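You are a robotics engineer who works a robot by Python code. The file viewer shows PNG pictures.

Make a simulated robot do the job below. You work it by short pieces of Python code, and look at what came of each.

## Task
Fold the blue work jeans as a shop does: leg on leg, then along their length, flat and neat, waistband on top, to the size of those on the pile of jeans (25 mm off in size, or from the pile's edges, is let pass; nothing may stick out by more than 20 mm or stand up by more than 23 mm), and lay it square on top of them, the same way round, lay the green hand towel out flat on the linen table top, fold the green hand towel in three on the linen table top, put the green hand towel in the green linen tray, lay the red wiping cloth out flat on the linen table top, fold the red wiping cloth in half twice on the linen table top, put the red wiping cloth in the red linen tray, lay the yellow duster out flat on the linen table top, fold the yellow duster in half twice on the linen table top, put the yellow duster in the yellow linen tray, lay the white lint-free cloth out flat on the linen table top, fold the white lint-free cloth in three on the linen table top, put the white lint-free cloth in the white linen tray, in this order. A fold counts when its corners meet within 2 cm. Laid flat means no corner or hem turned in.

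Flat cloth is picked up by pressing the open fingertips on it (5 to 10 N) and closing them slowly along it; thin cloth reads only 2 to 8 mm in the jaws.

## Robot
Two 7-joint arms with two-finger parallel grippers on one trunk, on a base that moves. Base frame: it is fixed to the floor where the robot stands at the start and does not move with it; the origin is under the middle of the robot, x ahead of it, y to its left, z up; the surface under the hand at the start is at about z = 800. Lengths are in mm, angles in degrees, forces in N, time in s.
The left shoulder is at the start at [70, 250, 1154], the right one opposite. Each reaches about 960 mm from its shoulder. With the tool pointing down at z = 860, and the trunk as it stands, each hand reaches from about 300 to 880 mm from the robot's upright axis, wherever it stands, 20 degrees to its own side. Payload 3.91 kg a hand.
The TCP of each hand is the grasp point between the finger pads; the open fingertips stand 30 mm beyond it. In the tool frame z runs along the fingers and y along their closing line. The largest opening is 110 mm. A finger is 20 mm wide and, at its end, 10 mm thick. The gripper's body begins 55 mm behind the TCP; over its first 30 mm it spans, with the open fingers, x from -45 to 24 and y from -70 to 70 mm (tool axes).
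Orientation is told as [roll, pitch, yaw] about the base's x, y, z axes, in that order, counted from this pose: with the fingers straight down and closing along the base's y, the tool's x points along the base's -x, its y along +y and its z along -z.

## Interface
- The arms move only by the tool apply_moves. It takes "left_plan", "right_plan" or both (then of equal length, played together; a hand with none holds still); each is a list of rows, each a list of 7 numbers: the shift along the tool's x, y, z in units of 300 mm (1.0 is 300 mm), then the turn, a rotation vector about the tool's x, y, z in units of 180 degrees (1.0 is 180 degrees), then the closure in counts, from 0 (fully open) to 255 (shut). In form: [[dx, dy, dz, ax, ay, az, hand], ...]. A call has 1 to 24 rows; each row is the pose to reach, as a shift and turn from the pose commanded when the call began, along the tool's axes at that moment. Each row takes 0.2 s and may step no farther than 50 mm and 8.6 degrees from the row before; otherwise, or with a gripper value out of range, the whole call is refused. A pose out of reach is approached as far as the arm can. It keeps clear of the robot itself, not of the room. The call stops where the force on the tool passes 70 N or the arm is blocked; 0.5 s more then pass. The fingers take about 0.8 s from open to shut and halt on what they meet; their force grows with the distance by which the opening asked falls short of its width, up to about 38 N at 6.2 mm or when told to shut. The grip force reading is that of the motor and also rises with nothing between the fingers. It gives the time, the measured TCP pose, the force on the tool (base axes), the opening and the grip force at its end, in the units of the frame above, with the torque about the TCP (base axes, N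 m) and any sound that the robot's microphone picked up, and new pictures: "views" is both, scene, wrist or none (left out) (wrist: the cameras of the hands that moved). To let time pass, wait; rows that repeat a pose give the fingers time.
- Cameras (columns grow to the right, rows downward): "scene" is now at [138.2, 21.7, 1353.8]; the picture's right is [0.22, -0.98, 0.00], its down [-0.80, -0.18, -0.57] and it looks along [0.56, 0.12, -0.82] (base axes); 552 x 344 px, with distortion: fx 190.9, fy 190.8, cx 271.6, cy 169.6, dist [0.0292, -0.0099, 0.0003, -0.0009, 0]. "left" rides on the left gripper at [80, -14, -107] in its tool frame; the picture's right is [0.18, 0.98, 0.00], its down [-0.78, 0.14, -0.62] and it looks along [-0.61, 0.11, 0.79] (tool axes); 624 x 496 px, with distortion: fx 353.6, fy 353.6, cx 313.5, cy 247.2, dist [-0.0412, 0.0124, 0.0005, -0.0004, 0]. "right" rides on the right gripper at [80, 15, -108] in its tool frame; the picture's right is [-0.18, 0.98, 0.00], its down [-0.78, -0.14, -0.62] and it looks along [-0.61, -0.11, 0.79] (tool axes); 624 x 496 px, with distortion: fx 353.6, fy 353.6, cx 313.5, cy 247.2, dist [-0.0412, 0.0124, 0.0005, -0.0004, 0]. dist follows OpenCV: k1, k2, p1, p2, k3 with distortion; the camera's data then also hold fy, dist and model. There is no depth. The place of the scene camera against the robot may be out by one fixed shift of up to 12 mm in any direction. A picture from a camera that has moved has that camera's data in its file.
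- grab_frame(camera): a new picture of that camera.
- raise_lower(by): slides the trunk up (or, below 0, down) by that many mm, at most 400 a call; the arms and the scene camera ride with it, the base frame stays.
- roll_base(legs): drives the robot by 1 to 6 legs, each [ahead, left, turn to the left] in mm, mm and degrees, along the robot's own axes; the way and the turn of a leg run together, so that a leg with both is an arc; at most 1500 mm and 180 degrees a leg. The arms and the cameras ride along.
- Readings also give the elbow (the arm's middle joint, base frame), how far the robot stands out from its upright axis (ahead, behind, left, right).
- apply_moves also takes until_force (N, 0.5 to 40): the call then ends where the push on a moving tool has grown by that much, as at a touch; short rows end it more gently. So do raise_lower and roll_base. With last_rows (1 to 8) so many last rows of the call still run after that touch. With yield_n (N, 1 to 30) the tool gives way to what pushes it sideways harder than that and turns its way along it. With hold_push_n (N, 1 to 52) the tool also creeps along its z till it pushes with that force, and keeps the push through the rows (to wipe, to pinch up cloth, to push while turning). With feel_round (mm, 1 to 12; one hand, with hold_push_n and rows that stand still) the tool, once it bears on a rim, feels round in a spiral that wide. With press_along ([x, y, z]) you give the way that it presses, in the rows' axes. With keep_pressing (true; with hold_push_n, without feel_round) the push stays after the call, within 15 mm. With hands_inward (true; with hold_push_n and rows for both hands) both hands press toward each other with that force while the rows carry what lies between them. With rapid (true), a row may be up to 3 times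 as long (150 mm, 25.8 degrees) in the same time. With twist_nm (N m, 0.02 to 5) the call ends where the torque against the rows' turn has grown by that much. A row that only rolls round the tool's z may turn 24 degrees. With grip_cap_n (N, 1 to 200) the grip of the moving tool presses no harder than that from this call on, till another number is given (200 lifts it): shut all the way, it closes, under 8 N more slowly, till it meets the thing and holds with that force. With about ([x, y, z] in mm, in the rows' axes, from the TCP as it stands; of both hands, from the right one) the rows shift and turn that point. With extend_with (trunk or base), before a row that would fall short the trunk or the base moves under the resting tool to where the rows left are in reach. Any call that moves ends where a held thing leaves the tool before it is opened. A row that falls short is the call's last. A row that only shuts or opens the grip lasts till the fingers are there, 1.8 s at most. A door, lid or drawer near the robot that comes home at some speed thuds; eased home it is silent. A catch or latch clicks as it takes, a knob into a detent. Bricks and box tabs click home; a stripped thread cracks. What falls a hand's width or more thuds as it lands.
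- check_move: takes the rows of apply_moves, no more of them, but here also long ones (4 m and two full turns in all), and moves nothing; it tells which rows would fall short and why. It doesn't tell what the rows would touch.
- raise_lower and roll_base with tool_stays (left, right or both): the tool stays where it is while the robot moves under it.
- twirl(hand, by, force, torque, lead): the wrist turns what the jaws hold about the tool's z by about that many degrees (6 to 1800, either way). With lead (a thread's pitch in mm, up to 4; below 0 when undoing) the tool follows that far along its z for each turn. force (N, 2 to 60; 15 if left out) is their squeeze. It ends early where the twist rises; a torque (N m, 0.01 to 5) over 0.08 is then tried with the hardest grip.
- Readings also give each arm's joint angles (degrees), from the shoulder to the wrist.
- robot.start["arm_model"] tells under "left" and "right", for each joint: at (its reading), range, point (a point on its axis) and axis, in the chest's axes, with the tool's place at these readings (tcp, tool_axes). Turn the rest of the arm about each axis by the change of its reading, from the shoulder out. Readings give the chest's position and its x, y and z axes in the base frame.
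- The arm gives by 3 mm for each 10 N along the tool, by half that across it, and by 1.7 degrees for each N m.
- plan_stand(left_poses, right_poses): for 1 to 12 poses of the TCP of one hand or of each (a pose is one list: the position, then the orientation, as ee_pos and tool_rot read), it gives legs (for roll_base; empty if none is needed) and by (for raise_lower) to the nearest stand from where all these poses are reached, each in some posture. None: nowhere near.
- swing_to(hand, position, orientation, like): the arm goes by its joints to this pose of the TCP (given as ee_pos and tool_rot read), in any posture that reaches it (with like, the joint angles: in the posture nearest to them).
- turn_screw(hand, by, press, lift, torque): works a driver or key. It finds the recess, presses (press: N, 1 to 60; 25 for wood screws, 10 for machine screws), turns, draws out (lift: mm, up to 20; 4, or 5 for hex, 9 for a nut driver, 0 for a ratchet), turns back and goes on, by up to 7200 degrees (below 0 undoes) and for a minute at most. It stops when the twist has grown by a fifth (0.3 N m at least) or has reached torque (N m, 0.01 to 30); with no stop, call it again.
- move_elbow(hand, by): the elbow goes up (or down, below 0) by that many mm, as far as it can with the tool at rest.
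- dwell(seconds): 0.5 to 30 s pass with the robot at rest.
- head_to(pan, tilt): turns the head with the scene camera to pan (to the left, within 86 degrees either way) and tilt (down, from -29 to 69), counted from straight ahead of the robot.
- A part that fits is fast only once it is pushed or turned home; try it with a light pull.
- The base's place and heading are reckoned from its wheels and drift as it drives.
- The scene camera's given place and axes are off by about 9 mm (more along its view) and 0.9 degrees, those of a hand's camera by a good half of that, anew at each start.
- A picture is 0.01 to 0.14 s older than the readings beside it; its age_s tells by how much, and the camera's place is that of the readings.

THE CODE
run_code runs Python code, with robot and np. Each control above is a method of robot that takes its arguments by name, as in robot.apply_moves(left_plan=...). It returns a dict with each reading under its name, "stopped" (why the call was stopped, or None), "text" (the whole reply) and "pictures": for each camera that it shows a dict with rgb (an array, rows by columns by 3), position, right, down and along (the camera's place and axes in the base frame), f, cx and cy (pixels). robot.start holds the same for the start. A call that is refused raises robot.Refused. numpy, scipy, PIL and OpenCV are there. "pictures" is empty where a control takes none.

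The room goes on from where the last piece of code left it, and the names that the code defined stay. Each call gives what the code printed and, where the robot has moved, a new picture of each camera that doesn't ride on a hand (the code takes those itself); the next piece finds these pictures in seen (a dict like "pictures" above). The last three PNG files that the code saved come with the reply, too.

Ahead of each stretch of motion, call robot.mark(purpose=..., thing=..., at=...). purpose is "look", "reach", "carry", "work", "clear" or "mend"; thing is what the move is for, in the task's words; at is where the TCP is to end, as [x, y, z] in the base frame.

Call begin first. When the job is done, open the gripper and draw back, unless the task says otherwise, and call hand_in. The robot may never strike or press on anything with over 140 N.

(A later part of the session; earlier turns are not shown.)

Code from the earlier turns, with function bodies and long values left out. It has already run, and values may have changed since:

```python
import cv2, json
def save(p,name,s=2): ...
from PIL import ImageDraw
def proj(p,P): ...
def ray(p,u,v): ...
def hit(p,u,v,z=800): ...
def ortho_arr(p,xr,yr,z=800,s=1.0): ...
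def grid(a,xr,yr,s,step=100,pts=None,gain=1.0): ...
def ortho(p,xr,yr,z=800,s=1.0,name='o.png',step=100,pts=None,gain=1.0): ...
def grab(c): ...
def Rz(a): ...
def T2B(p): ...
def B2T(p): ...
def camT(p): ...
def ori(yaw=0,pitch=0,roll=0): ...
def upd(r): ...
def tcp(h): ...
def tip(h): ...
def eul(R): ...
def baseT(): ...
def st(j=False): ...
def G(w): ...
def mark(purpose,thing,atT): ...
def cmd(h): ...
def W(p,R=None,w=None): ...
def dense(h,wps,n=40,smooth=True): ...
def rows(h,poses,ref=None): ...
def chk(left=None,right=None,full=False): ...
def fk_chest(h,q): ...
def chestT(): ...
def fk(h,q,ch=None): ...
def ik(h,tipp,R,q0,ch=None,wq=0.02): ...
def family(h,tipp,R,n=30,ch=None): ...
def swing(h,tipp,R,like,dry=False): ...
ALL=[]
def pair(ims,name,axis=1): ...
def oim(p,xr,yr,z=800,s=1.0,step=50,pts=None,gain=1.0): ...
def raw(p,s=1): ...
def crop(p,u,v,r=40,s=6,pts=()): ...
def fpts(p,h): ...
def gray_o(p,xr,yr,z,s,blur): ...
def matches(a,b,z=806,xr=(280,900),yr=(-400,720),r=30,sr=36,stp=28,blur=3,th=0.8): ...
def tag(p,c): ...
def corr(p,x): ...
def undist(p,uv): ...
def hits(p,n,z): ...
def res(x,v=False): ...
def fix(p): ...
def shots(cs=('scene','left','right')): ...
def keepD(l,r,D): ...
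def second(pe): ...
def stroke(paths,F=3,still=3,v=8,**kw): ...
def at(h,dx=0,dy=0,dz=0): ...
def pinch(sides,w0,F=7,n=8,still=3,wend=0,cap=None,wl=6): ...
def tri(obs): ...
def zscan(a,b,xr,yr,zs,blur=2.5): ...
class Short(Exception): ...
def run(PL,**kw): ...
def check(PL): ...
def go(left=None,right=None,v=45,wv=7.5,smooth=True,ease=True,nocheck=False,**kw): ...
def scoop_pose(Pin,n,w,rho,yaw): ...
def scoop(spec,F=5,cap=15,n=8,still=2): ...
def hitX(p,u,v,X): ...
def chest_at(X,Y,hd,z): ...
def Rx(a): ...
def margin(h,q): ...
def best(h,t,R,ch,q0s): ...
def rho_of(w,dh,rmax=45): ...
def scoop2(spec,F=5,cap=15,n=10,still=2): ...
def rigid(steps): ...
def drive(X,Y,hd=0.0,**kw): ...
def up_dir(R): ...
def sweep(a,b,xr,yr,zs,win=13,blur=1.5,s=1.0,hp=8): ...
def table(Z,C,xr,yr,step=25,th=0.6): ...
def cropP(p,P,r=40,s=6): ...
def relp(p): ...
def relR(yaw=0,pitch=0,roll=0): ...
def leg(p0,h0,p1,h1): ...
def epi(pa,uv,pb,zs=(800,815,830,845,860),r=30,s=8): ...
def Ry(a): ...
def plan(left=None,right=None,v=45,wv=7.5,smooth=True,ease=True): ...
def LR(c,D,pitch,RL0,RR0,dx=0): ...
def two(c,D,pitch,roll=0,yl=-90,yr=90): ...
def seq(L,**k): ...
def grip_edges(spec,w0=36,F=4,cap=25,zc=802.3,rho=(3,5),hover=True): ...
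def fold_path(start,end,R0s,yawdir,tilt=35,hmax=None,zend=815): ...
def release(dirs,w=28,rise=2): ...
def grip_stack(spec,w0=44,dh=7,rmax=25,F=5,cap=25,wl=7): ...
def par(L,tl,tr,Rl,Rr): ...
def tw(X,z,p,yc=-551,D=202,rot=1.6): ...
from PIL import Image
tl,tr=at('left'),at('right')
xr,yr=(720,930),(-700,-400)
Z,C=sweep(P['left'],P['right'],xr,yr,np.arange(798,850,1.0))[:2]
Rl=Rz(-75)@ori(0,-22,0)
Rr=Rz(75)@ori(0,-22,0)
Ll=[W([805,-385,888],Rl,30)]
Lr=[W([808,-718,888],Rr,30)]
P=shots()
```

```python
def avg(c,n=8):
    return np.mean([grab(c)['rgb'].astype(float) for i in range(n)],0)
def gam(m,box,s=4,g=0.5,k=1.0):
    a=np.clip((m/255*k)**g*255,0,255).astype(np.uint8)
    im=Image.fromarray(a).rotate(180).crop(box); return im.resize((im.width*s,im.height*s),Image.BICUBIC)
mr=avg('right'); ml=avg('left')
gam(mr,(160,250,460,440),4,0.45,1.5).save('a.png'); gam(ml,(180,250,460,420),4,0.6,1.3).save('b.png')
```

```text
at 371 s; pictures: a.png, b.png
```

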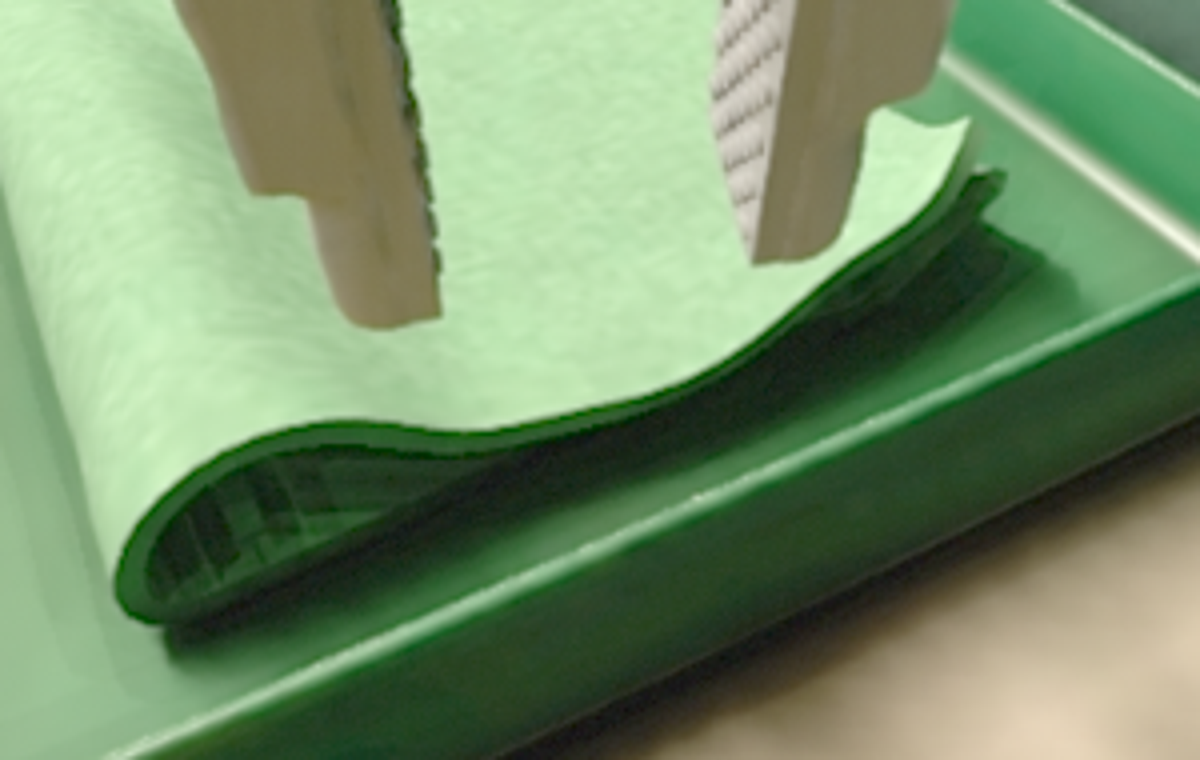

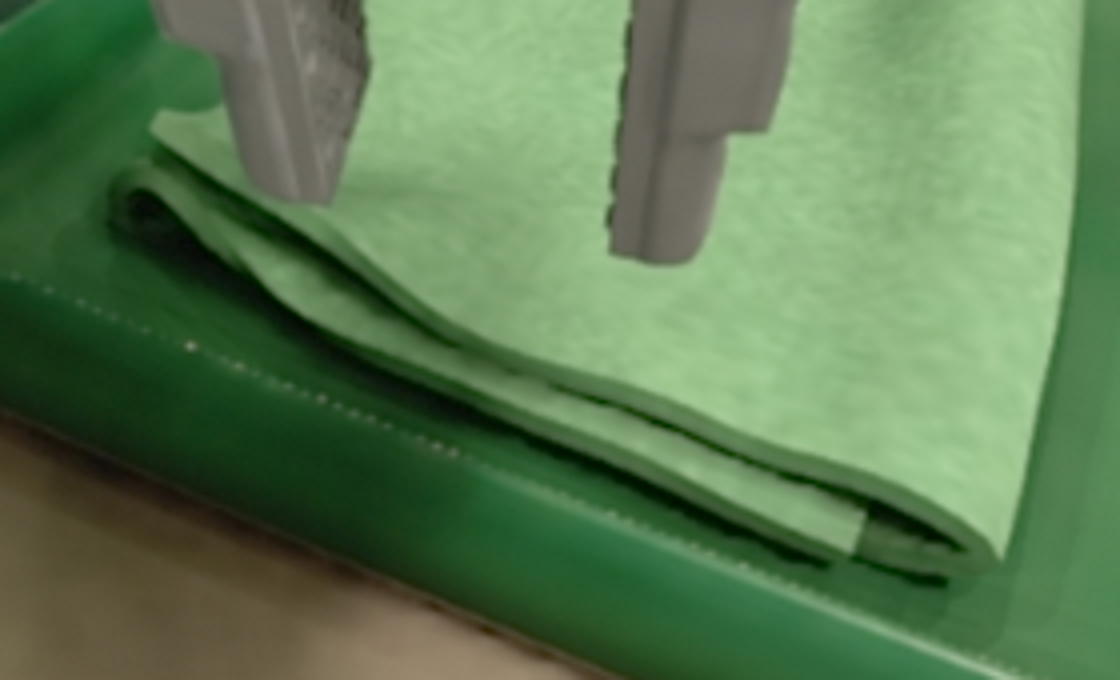

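```python
mark('work','green hand towel',[895,-612,853])
R=ori(0,-14,0)
Lr=[W([765,-640,875],ori(15,-10,0),80),W([752,-612,845],R,88),W([760,-612,826],R,88)]
Ll=[W([740,-350,930],ori(-40,-15,0),30),W([680,-320,960],ori(-15,-10,0),30),W([640,-300,980],ori(0,-10,0),30)]
go(Ll,Lr,v=30); st()
go(None,[W([775,-612,823.5],R,88),W([890,-612,823.5],ori(0,-16,0),88),W([897,-612,826],ori(0,-16,0),88)],v=12); st()
mark('clear','green hand towel',[790,-700,930])
go(None,[W([893,-615,860],ori(0,-16,0),88),W([800,-690,900],Rz(45)@ori(0,-18,0),60)],v=35); st()
P=shots()
mr=avg('right',4); gam(mr,(0,150,624,496),2,0.6,1.3).save('a.png')
```

```text
L tip [ 640.9 -302.   981.2] ypr [-0.1 -9.9 -0. ] F [ 0.2  0.4 -0.1] w 30.4 gf 0.1 
R tip [ 760.6 -610.8  825.6] ypr [ -0.  -13.9  -0.1] F [0.2 0.1 0. ] w 87.5 gf 0.1 
["left joints allow a turn about the tool's z of: [230.0, -110.0]", "right joints allow a turn about the tool's z of: [110.0, -240.0]"]
L tip [ 641.2 -301.5  980.9] ypr [ 0.  -9.9 -0. ] F [ 0.3 -0.2 -0.4] w 30.4 gf 0.2 
R tip [ 897.7 -612.8  825.9] ypr [ -0.1 -15.7   0.2] F [-1.2  0.4  0.6] w 87.8 gf 0.2 
["right joints allow a turn about the tool's z of: [130.0, -210.0]"]
L tip [ 641.4 -302.2  981. ] ypr [ 0.  -9.9 -0. ] F [-0.4  0.5  0.1] w 30.4 gf 0.1 
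R tip [ 798.4 -691.7  901.5] ypr [ 45.1 -18.2  -0.2] F [0.5 0.8 0.1] w 59.8 gf 0.0 
["right joints allow a turn about the tool's z of: [170.0, -170.0]"]
at 380 s; pictures: scene, a.png
```

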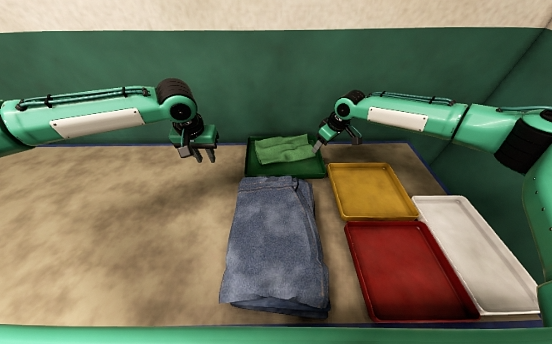

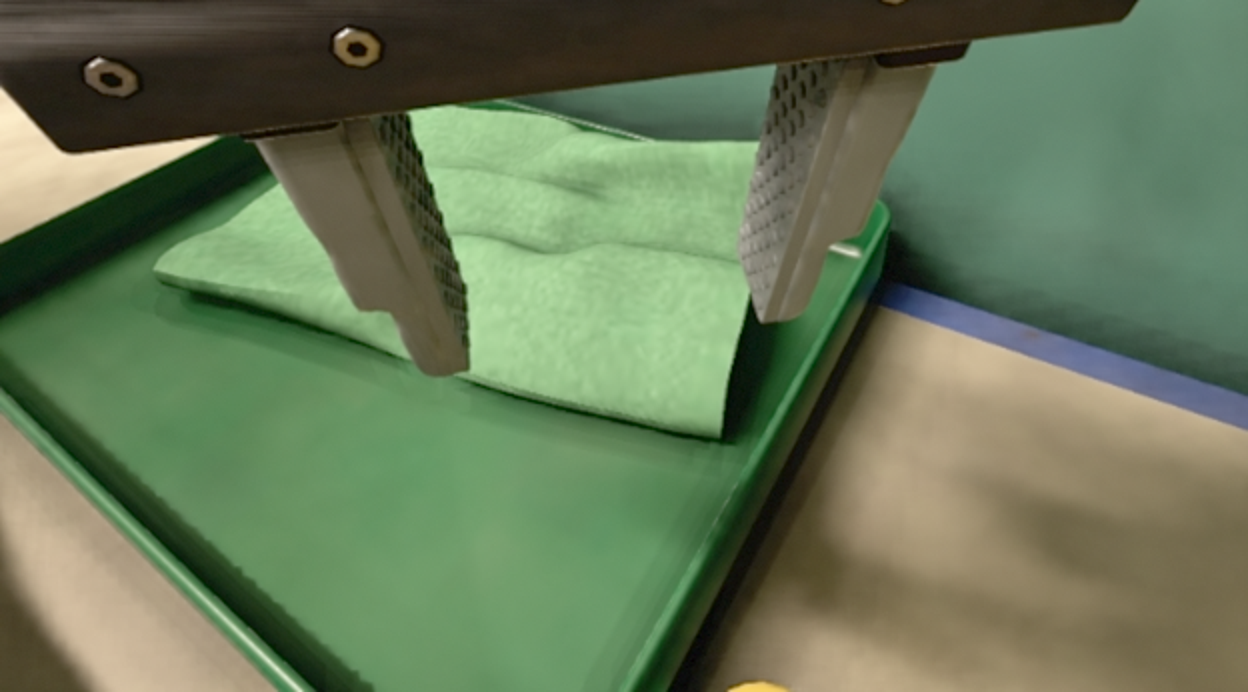

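```python
oim(P['scene'],(650,1050),(-800,-300),812,2.0,gain=1.6).save('o.png')
pair([oim(P[c],(680,1020),(-750,-380),812,1.6,gain=1.5) for c in ('left','right')],'o2.png')
pair([raw(P['left'],1).rotate(180),raw(P['right'],1).rotate(180)],'h.png')
```

```text
at 380 s; pictures: o.png, o2.png, h.png
```

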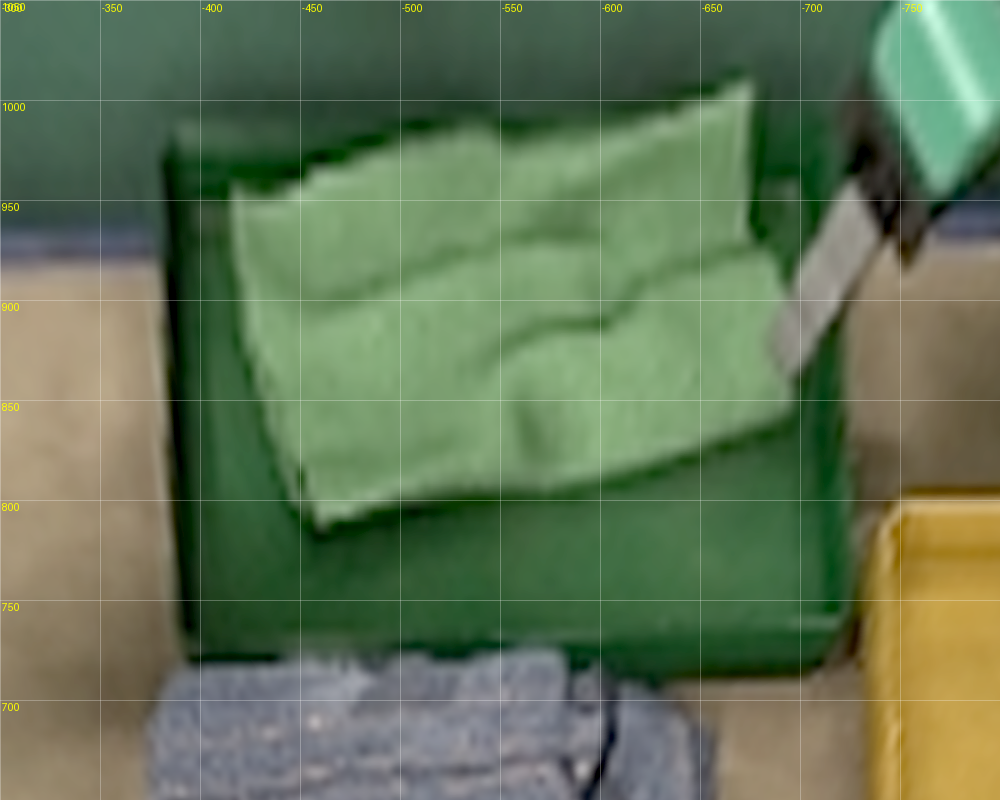

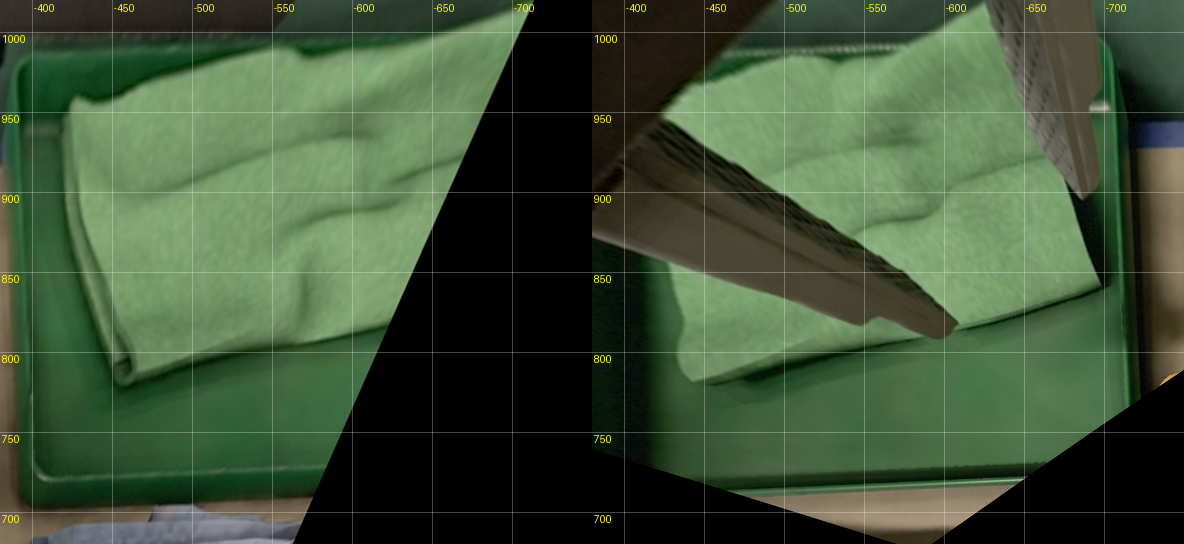

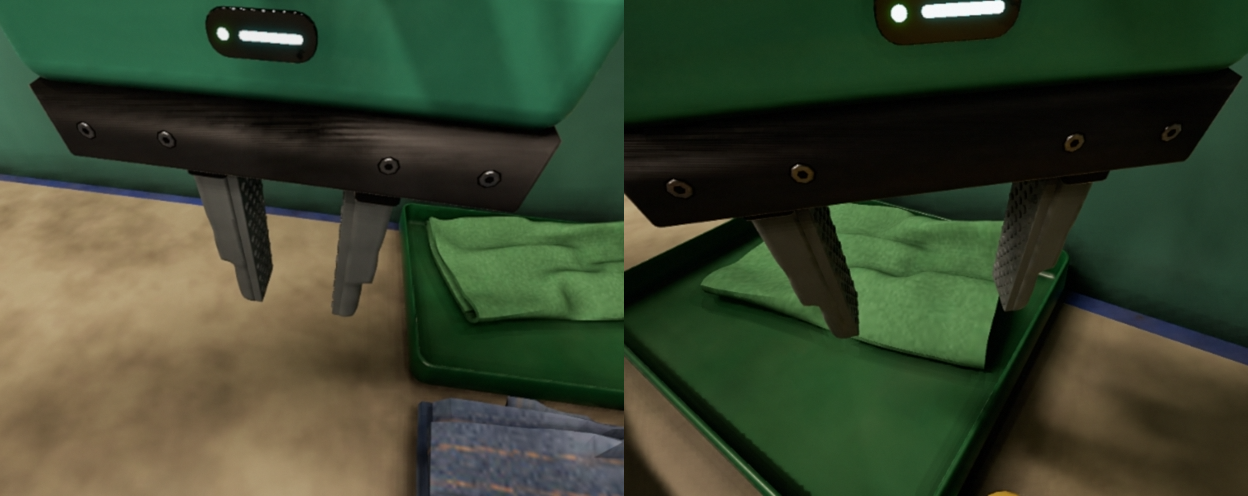

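```python
xr,yr=(760,960),(-710,-400)
Z,C=sweep(P['left'],P['right'],xr,yr,np.arange(800,860,1.0),win=10)[:2]
table(Z,C,xr,yr,15,0.55)
pair([oim(P[c],(720,980),(-730,-400),820,1.9,gain=1.7,step=25) for c in ('left','right')],'o2.png')
```

```text
-412 -427 -442 -457 -472 -487 -502 -517 -532 -547 -562 -577 -592 -607 -622 -637 -652 -667 -682 -697
948    .    .  823  824  825  825  827  828  830  831  831  831  851  847  850  852  852    .    .    .
933    .    .    .  824  826  828  828  829  833  832  831  832  838  846  848  853    .    .    .    .
918    .    .    .    .    .    .    .    .    .  823  824  827  827  827    .    .    .    .    .    .
903    .    .    .    .    .    .    .    .    .  856  825  828  828  826    .    .    .    .    .    .
888    .    .    .    .    .    .    .    .    .    .    .  825  826    .    .    .    .    .    .    .
873    .    .    .    .    .    .    .    .    .    .    .  822  829    .    .    .    .    .    .    .
858    .    .    .    .    .    .    .    .    .    .    .    .    .    .    .    .    .    .    .    .
843  800    .    .    .    .    .    .    .    .    .    .    .    .  800  800    .    .    .    .    .
828  806    .    .  819    .    .    .  800  800  805    .    .    .  800    .    .    .    .    .    .
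813  806  822    .    .  820  808  800  800  811  810  809    .    .    .    .    .    .    .    .    .
798  806  824    .    .  824  809  809  816  820  813  810  811    .    .    .    .    .    .    .    .
783  807    .    .    .  824  809  809  811  821  815  810    .    .    .    .    .    .    .    .    .
768  808  807    .  800  801  808  811  801  827  821  801    .    .  802  802    .    .    .    .    .
at 380 s; pictures: o2.png
```

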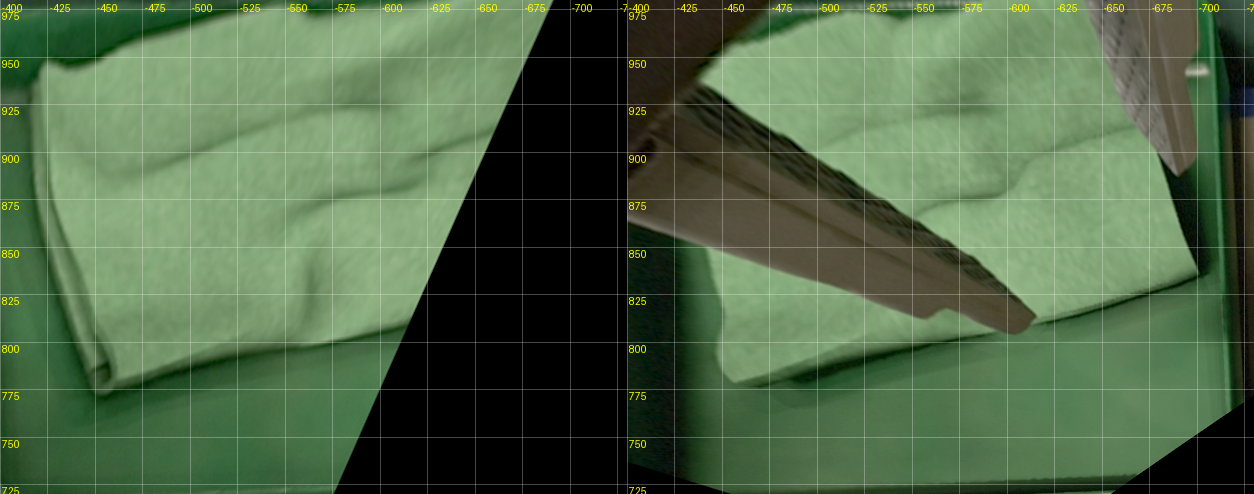

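```python
mark('mend','green hand towel',[778,-551,850])
Rl=ori(0,-8,-8); Rr=ori(0,-10,8)
go([W([760,-440,890],Rl,0),W([808,-480,845],Rl,0),W([808,-480,820],Rl,0)],[W([835,-670,875],ori(15,-12,5),0),W([850,-660,845],Rr,0),W([850,-660,820.5],Rr,0)],v=30); st()
P=shots()
pair([raw(P['left'],1).rotate(180),raw(P['right'],1).rotate(180)],'h.png')
```

```text
L tip [ 809.2 -478.2  817.9] ypr [ 0.4 -7.9 -7.7] F [-0.1 -0.1  1.3] w 0.0 gf 1.4 
R tip [ 850.6 -656.3  820.1] ypr [  0.2 -10.    8.1] F [-0.4  0.8  0.7] w 0.0 gf 29.4 
["left joints allow a turn about the tool's z of: [220.0, -120.0]", "right joints allow a turn about the tool's z of: [130.0, -200.0]"]
at 384 s; pictures: scene, h.png
```

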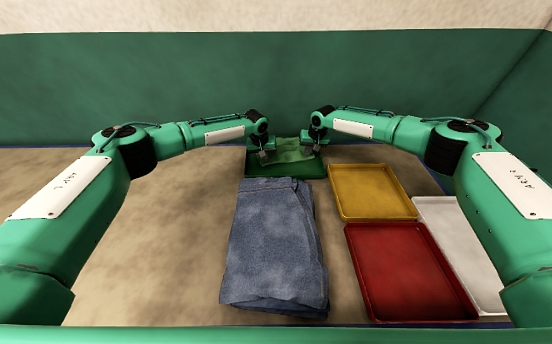

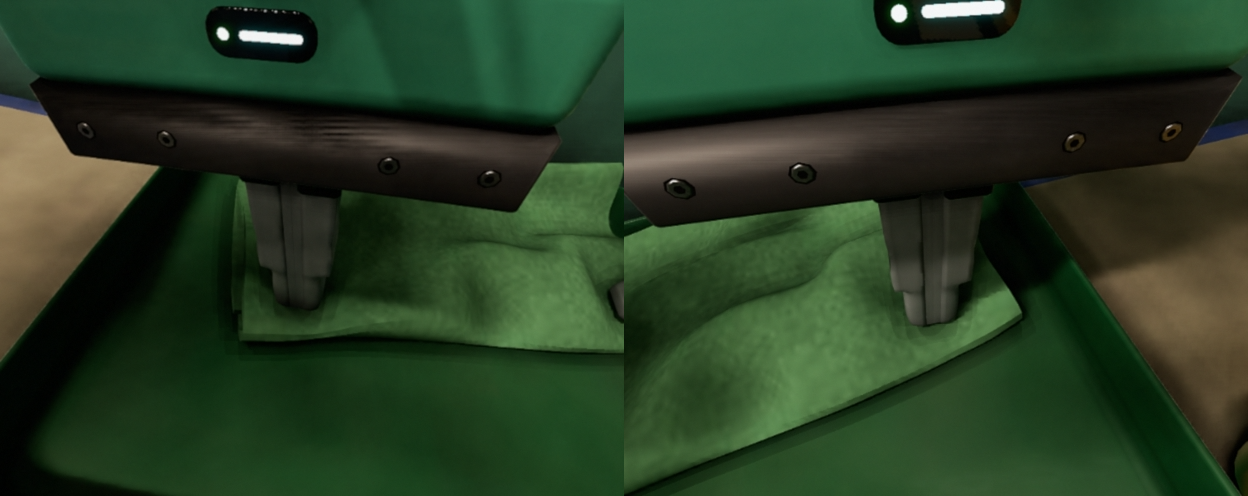

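```python
go([W([803,-474,820],Rl,0),W([772,-458,820],Rl,0)],[W([832,-658,820],Rr,0),W([777,-647,820],Rr,0)],v=9); st()
P=shots()
pair([raw(P['left'],1).rotate(180),raw(P['right'],1).rotate(180)],'h.png')
oim(P['scene'],(650,1050),(-800,-300),815,2.0,gain=1.6).save('o.png')
```

```text
L tip [ 771.4 -457.9  821.8] ypr [-0.1 -8.  -8.2] F [ 0.  -0.5  0.4] w 0.0 gf 0.7 
R tip [ 777.2 -648.3  820.2] ypr [-0.4 -9.9  7.9] F [ 0.5 -0.8  0.3] w 0.0 gf 29.1 
["left joints allow a turn about the tool's z of: [220.0, -120.0]", "right joints allow a turn about the tool's z of: [120.0, -220.0]"]
at 386 s; pictures: scene, h.png, o.png
```

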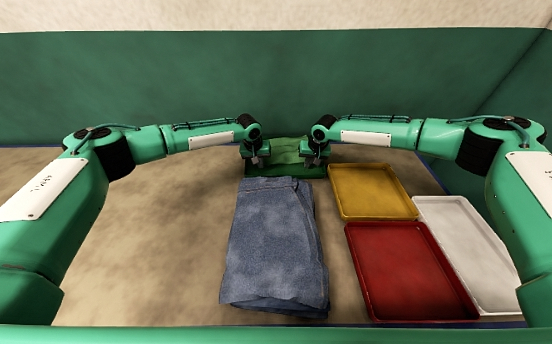

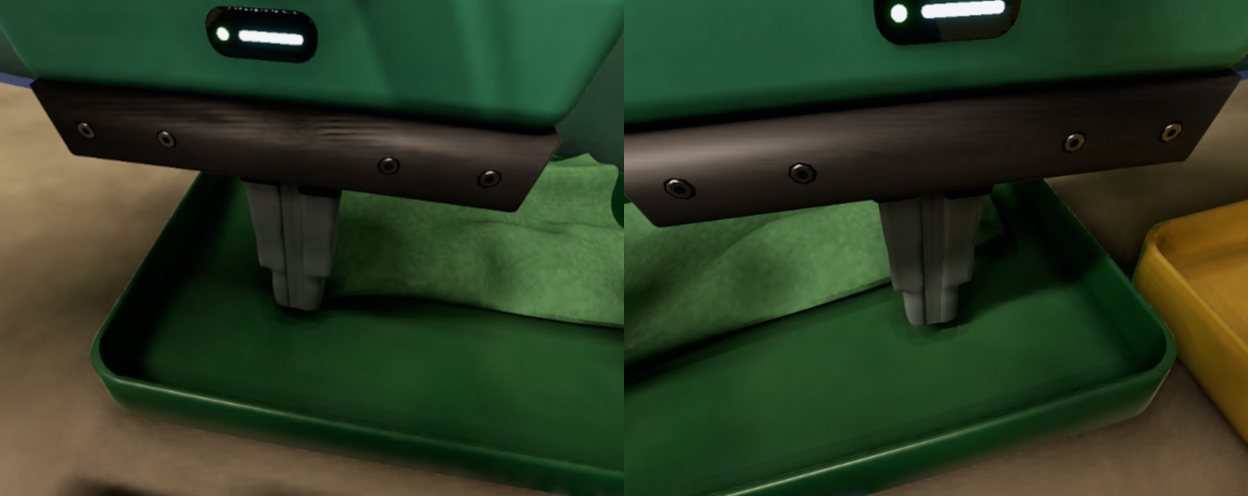

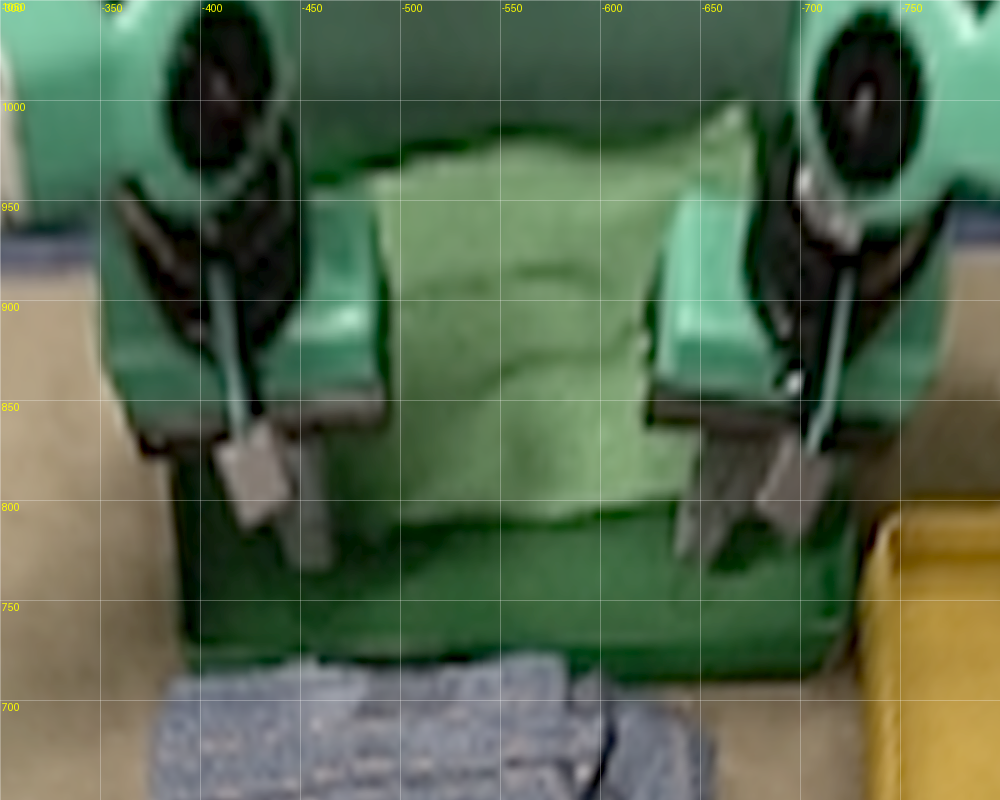

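```python
pair([oim(P[c],(680,900),(-730,-400),815,1.9,gain=2.0,step=25) for c in ('left','right')],'o2.png')
```

```text
at 386 s; pictures: o2.png
```

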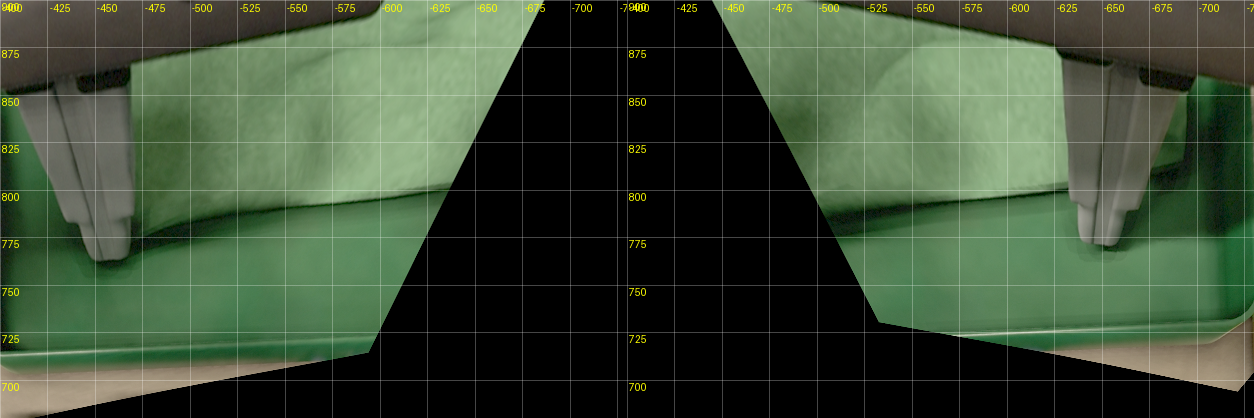

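```python
go([W([778,-462,840],Rl,0),W([800,-476,843],Rl,0),W([803,-478,819],Rl,0)],[W([790,-650,842],Rr,0),W([832,-661,845],Rr,0),W([835,-662,819],Rr,0)],v=22); st()
stroke({'left':[W([798,-473,819],Rl,0),W([772,-457,819],Rl,0)],'right':[W([822,-659,819],Rr,0),W([778,-648,819],Rr,0)]},F=3.5,still=4,v=7); st()
P=shots()
pair([raw(P['left'],1).rotate(180),raw(P['right'],1).rotate(180)],'h.png')
oim(P['scene'],(650,1050),(-800,-300),815,2.0,gain=1.6).save('o.png')
```

```text
L tip [ 803.3 -479.   818.3] ypr [-0.1 -7.9 -8.2] F [-0.2 -0.1  0.6] w 0.0 gf 0.4 
R tip [ 835.8 -661.7  818.9] ypr [  0.2 -10.    8. ] F [0.2 0.5 1.3] w 0.0 gf 29.5 
["left joints allow a turn about the tool's z of: [220.0, -120.0]", "right joints allow a turn about the tool's z of: [130.0, -210.0]"]
L tip [ 771.9 -458.2  815.5] ypr [-0.2 -8.4 -7.8] F [ 1.4 -0.6  5. ] w 0.0 gf 0.5 
R tip [ 779.7 -648.   813. ] ypr [  0.1 -10.3   8. ] F [ 1.9 -0.1  6.2] w 0.0 gf 29.4 
["left joints allow a turn about the tool's z of: [220.0, -120.0]", "right joints allow a turn about the tool's z of: [120.0, -220.0]"]
at 391 s; pictures: scene, h.png, o.png
```

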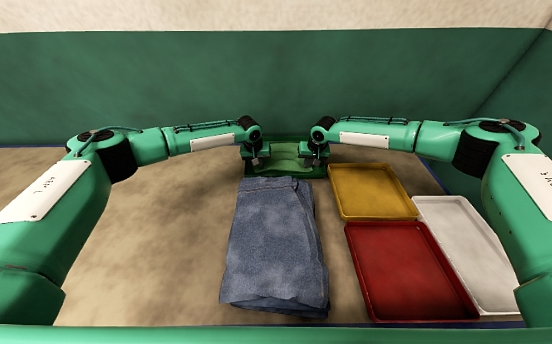

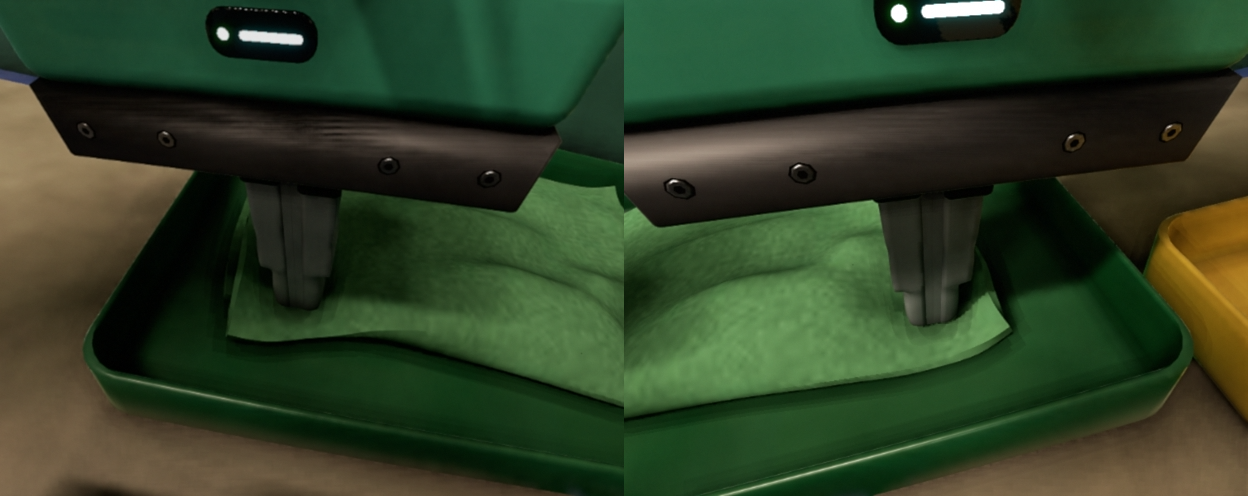

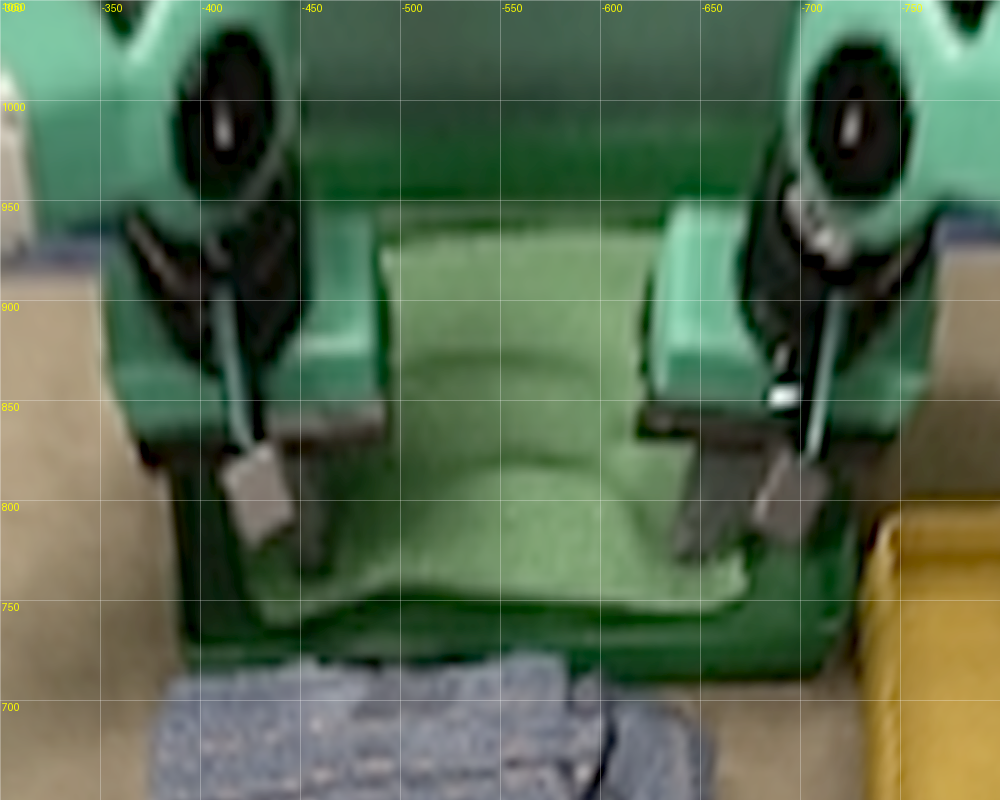

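```python
go([W(at('left',0,4,0))],[W(at('right',0,-6,0))],v=4,ease=False)
mark('clear','green hand towel',[765,-551,965])
go([W(at('left',0,0,25),None,0),W([765,-450,935],ori(0,-5,-10),60)],[W(at('right',0,0,25),None,0),W([765,-650,935],ori(0,-5,10),60)],v=35); st()
P=shots()
pair([raw(P['left'],1).rotate(180),raw(P['right'],1).rotate(180)],'h.png')
pair([oim(P[c],(680,980),(-730,-380),818,1.8,gain=1.5) for c in ('left','right')],'o.png')
xr,yr=(730,950),(-700,-400)
Z,C=sweep(P['left'],P['right'],xr,yr,np.arange(800,856,1.0),win=10)[:2]
table(Z,C,xr,yr,15,0.55)
```

```text
L tip [ 765.2 -449.2  933.5] ypr [ 0.1 -5.1 -9.9] F [ 0.1 -0.1 -0.4] w 59.9 gf 0.2 
R tip [ 766.4 -651.2  932.9] ypr [-0.5 -4.6  9.8] F [ 2.1 -0.4 -0.3] w 59.6 gf 0.1 
["left joints allow a turn about the tool's z of: [220.0, -120.0]", "right joints allow a turn about the tool's z of: [120.0, -220.0]"]
    -412 -427 -442 -457 -472 -487 -502 -517 -532 -547 -562 -577 -592 -607 -622 -637 -652 -667 -682 -697
938  814  816  827  832  855  821    .    .    .    .    .  816  851  802  802  804  825  838    .    .
923  819  822  830  838  840  834    .    .    .    .    .  854  817  811  812  813  832  833    .    .
908    .  827  827  830  853  835  837  838    .    .    .    .  830  825  824  830  832  832    .    .
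893  826  827  826  830  833  836  840    .    .    .    .    .  845  838  827  832  832  831    .    .
878  824  825  824  833  840  848  853    .    .    .    .    .    .  855  848  827  829  829  828    .
863  822  822  822  820  820  822    .    .    .    .    .    .    .    .  821  823  824  824  824    .
848  820  820  821  820  821  828    .    .    .    .    .    .    .    .  820  822  823  823  846    .
833  820  820  821  820  821  821    .    .  855  850    .    .    .  820  822  824  824    .  847  854
818  820  821  821  820  820  820  819  821  821  855    .    .  820  823  824  829  832  833  833  855
803  821  821  821  820  820  820  819  820  821  820  820  820  821  824  825  831  832  832  832  855
788  821  821  822  820  820  820  820  821  821  821  821  822  822  823  823  800  829  829  829    .
773    .  823  823  821  821  822  824  825  800  800  800  800  800  800  800  800  828  828  828    .
758    .    .  807  822  829  830  836  842  810  800  800  801  802  801  800  800  800  800    .    .
743    .    .  809  828  855    .    .  853  839  812  803  805  807  810  800  800  800    .    .    .
at 393 s; pictures: scene, h.png, o.png
```

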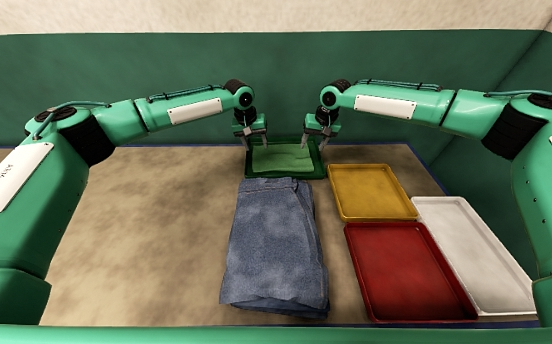

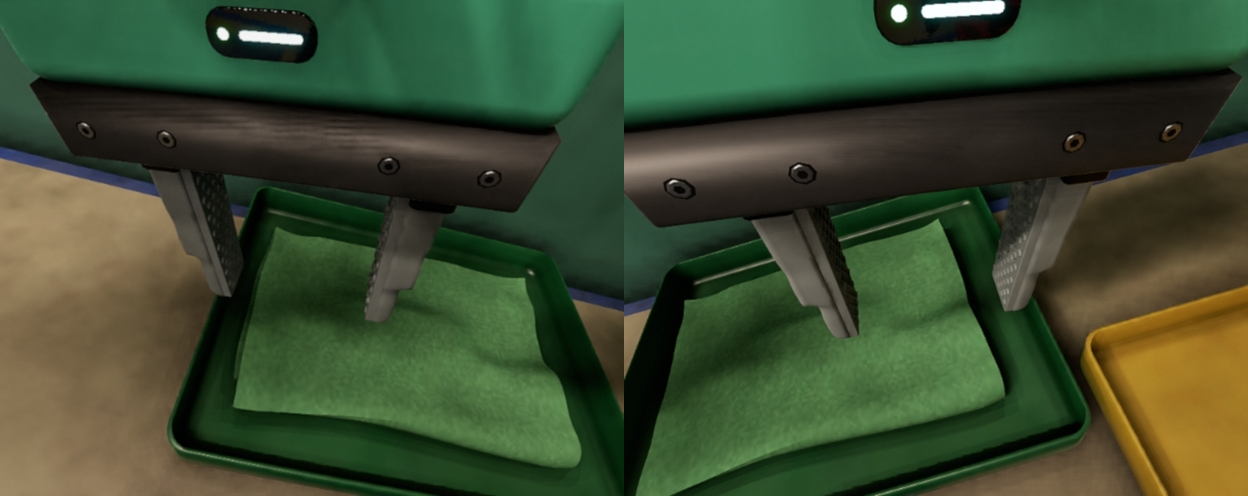

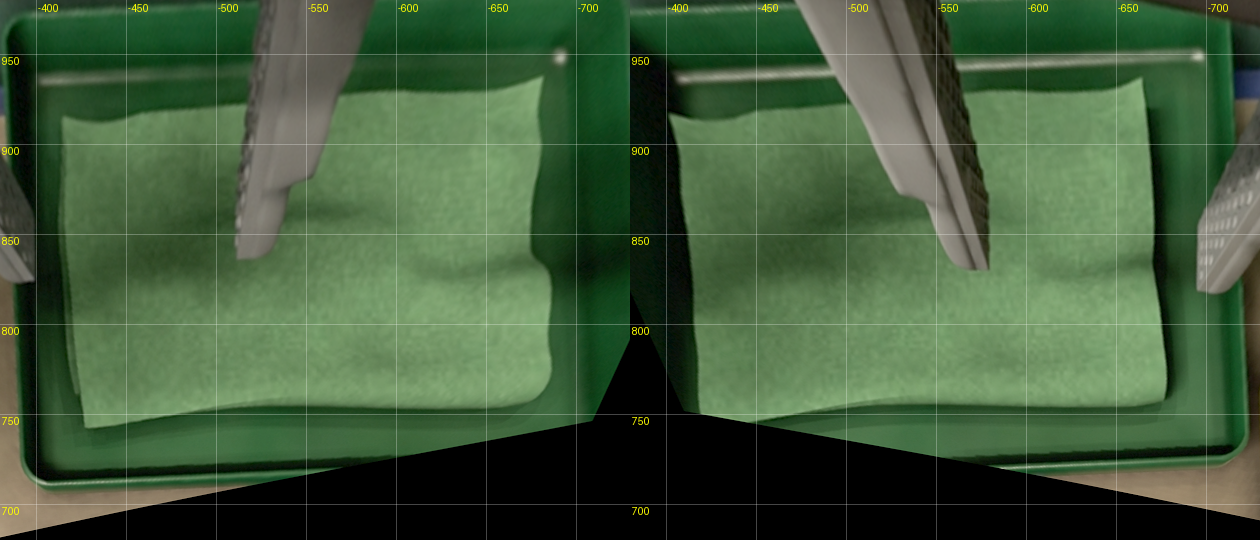

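```python
for i,p in enumerate(ALL[194:]): print(194+i,p['cam'],np.round(p['hand']['left'][0]))
pl=ALL[198]
def side(p,Y,xr,zr,s=5,img=None):
    xs=np.arange(xr[0],xr[1],1/s); zs=np.arange(zr[1],zr[0],-1/s)
    Xg,Zg=np.meshgrid(xs,zs); Pn=np.stack([Xg,np.full_like(Xg,Y),Zg],-1).reshape(-1,3)
    uv=np.array(proj(p,Pn)); uv=uv.reshape(len(zs),len(xs),2) if uv.shape[-1]==2 else uv.T.reshape(len(zs),len(xs),2)
    a=cv2.remap((p['rgb'] if img is None else img).astype(np.float32),uv[...,0].astype(np.float32),uv[...,1].astype(np.float32),cv2.INTER_CUBIC)
    a=np.clip((np.clip(a,0,255)/255*1.3)**0.6*255,0,255).astype(np.uint8); im=Image.fromarray(a); d=ImageDraw.Draw(im)
    for x in range(int(np.ceil(xr[0]/10)*10),xr[1],10): d.line([(x-xr[0])*s,0,(x-xr[0])*s,12],fill=(255,255,0)); d.text(((x-xr[0])*s+2,12),str(x),fill=(255,255,0))
    for z in range(int(np.ceil(zr[0]/10)*10),zr[1],10): d.text((0,(zr[1]-z)*s),'_'+str(z),fill=(255,255,0))
    return im
side(pl,-422,(710,930),(790,850),5,ml).save('a.png')
```

```text
194 scene [ 762. -443.  963.]
195 left [ 762. -443.  963.]
196 right [ 762. -443.  963.]
197 scene [ 802. -375.  917.]
198 left [ 802. -375.  917.]
199 right [ 802. -375.  917.]
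200 scene [ 636. -302. 1011.]
201 left [ 636. -302. 1011.]
202 right [ 636. -302. 1011.]
203 scene [ 805. -474.  847.]
204 left [ 805. -474.  847.]
205 right [ 805. -474.  847.]
206 scene [ 767. -454.  851.]
207 left [ 767. -454.  851.]
208 right [ 767. -454.  851.]
209 scene [ 768. -454.  845.]
210 left [ 768. -454.  845.]
211 right [ 768. -454.  845.]
212 scene [ 763. -444.  963.]
213 left [ 763. -444.  963.]
214 right [ 763. -444.  963.]
at 393 s; pictures: a.png
```

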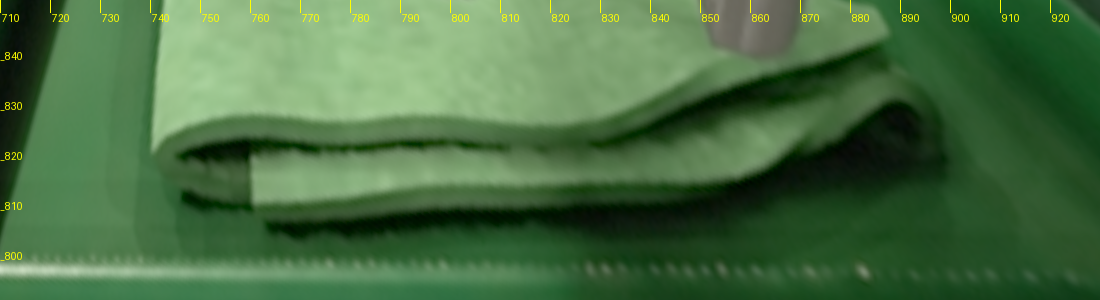

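```python
pair([oim(ALL[i],(330,730),(260,580),805,1.3,gain=1.4,step=25) for i in (166,167,168)],'o.png')
pair([oim(ALL[i],(330,730),(260,580),805,1.3,gain=1.4,step=25) for i in (176,177,178)],'o2.png')
pair([oim(ALL[i],(330,730),(260,580),805,1.3,gain=1.4,step=25) for i in (169,170)],'o3.png')
```

```text
at 393 s; pictures: o.png, o2.png, o3.png
```

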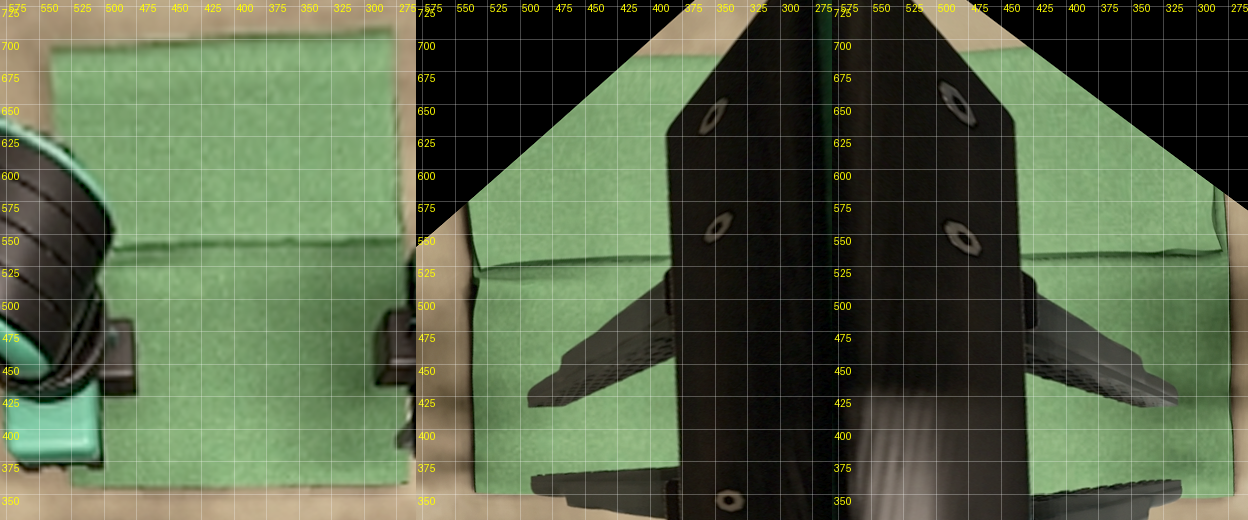

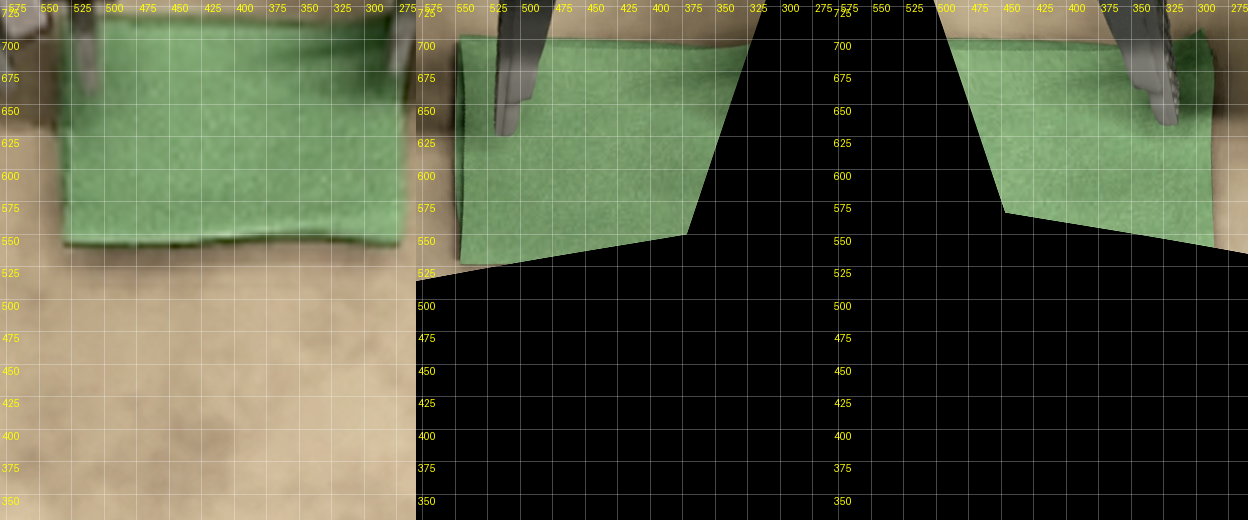

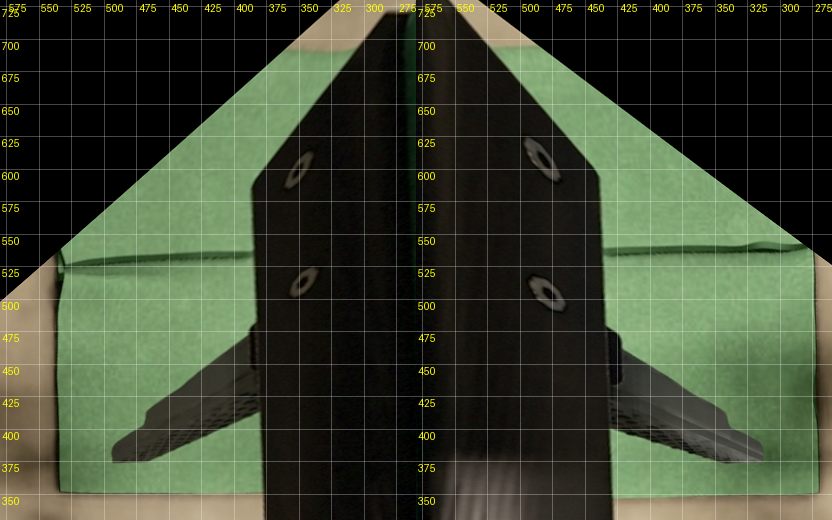

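```python
pr=ALL[199]
g=pr['rgb'].astype(np.float32); g=cv2.GaussianBlur(g,(0,0),0.7)
a=side(pr,-676,(720,930),(790,850),5,g*3.0)
b=Image.fromarray(np.clip(g[...,1]*6,0,255).astype(np.uint8)).rotate(180).crop((180,330,330,420)).resize((1050,630),Image.BICUBIC)
a.save('a.png'); b.save('b.png')
```

```text
at 393 s; pictures: a.png, b.png
```

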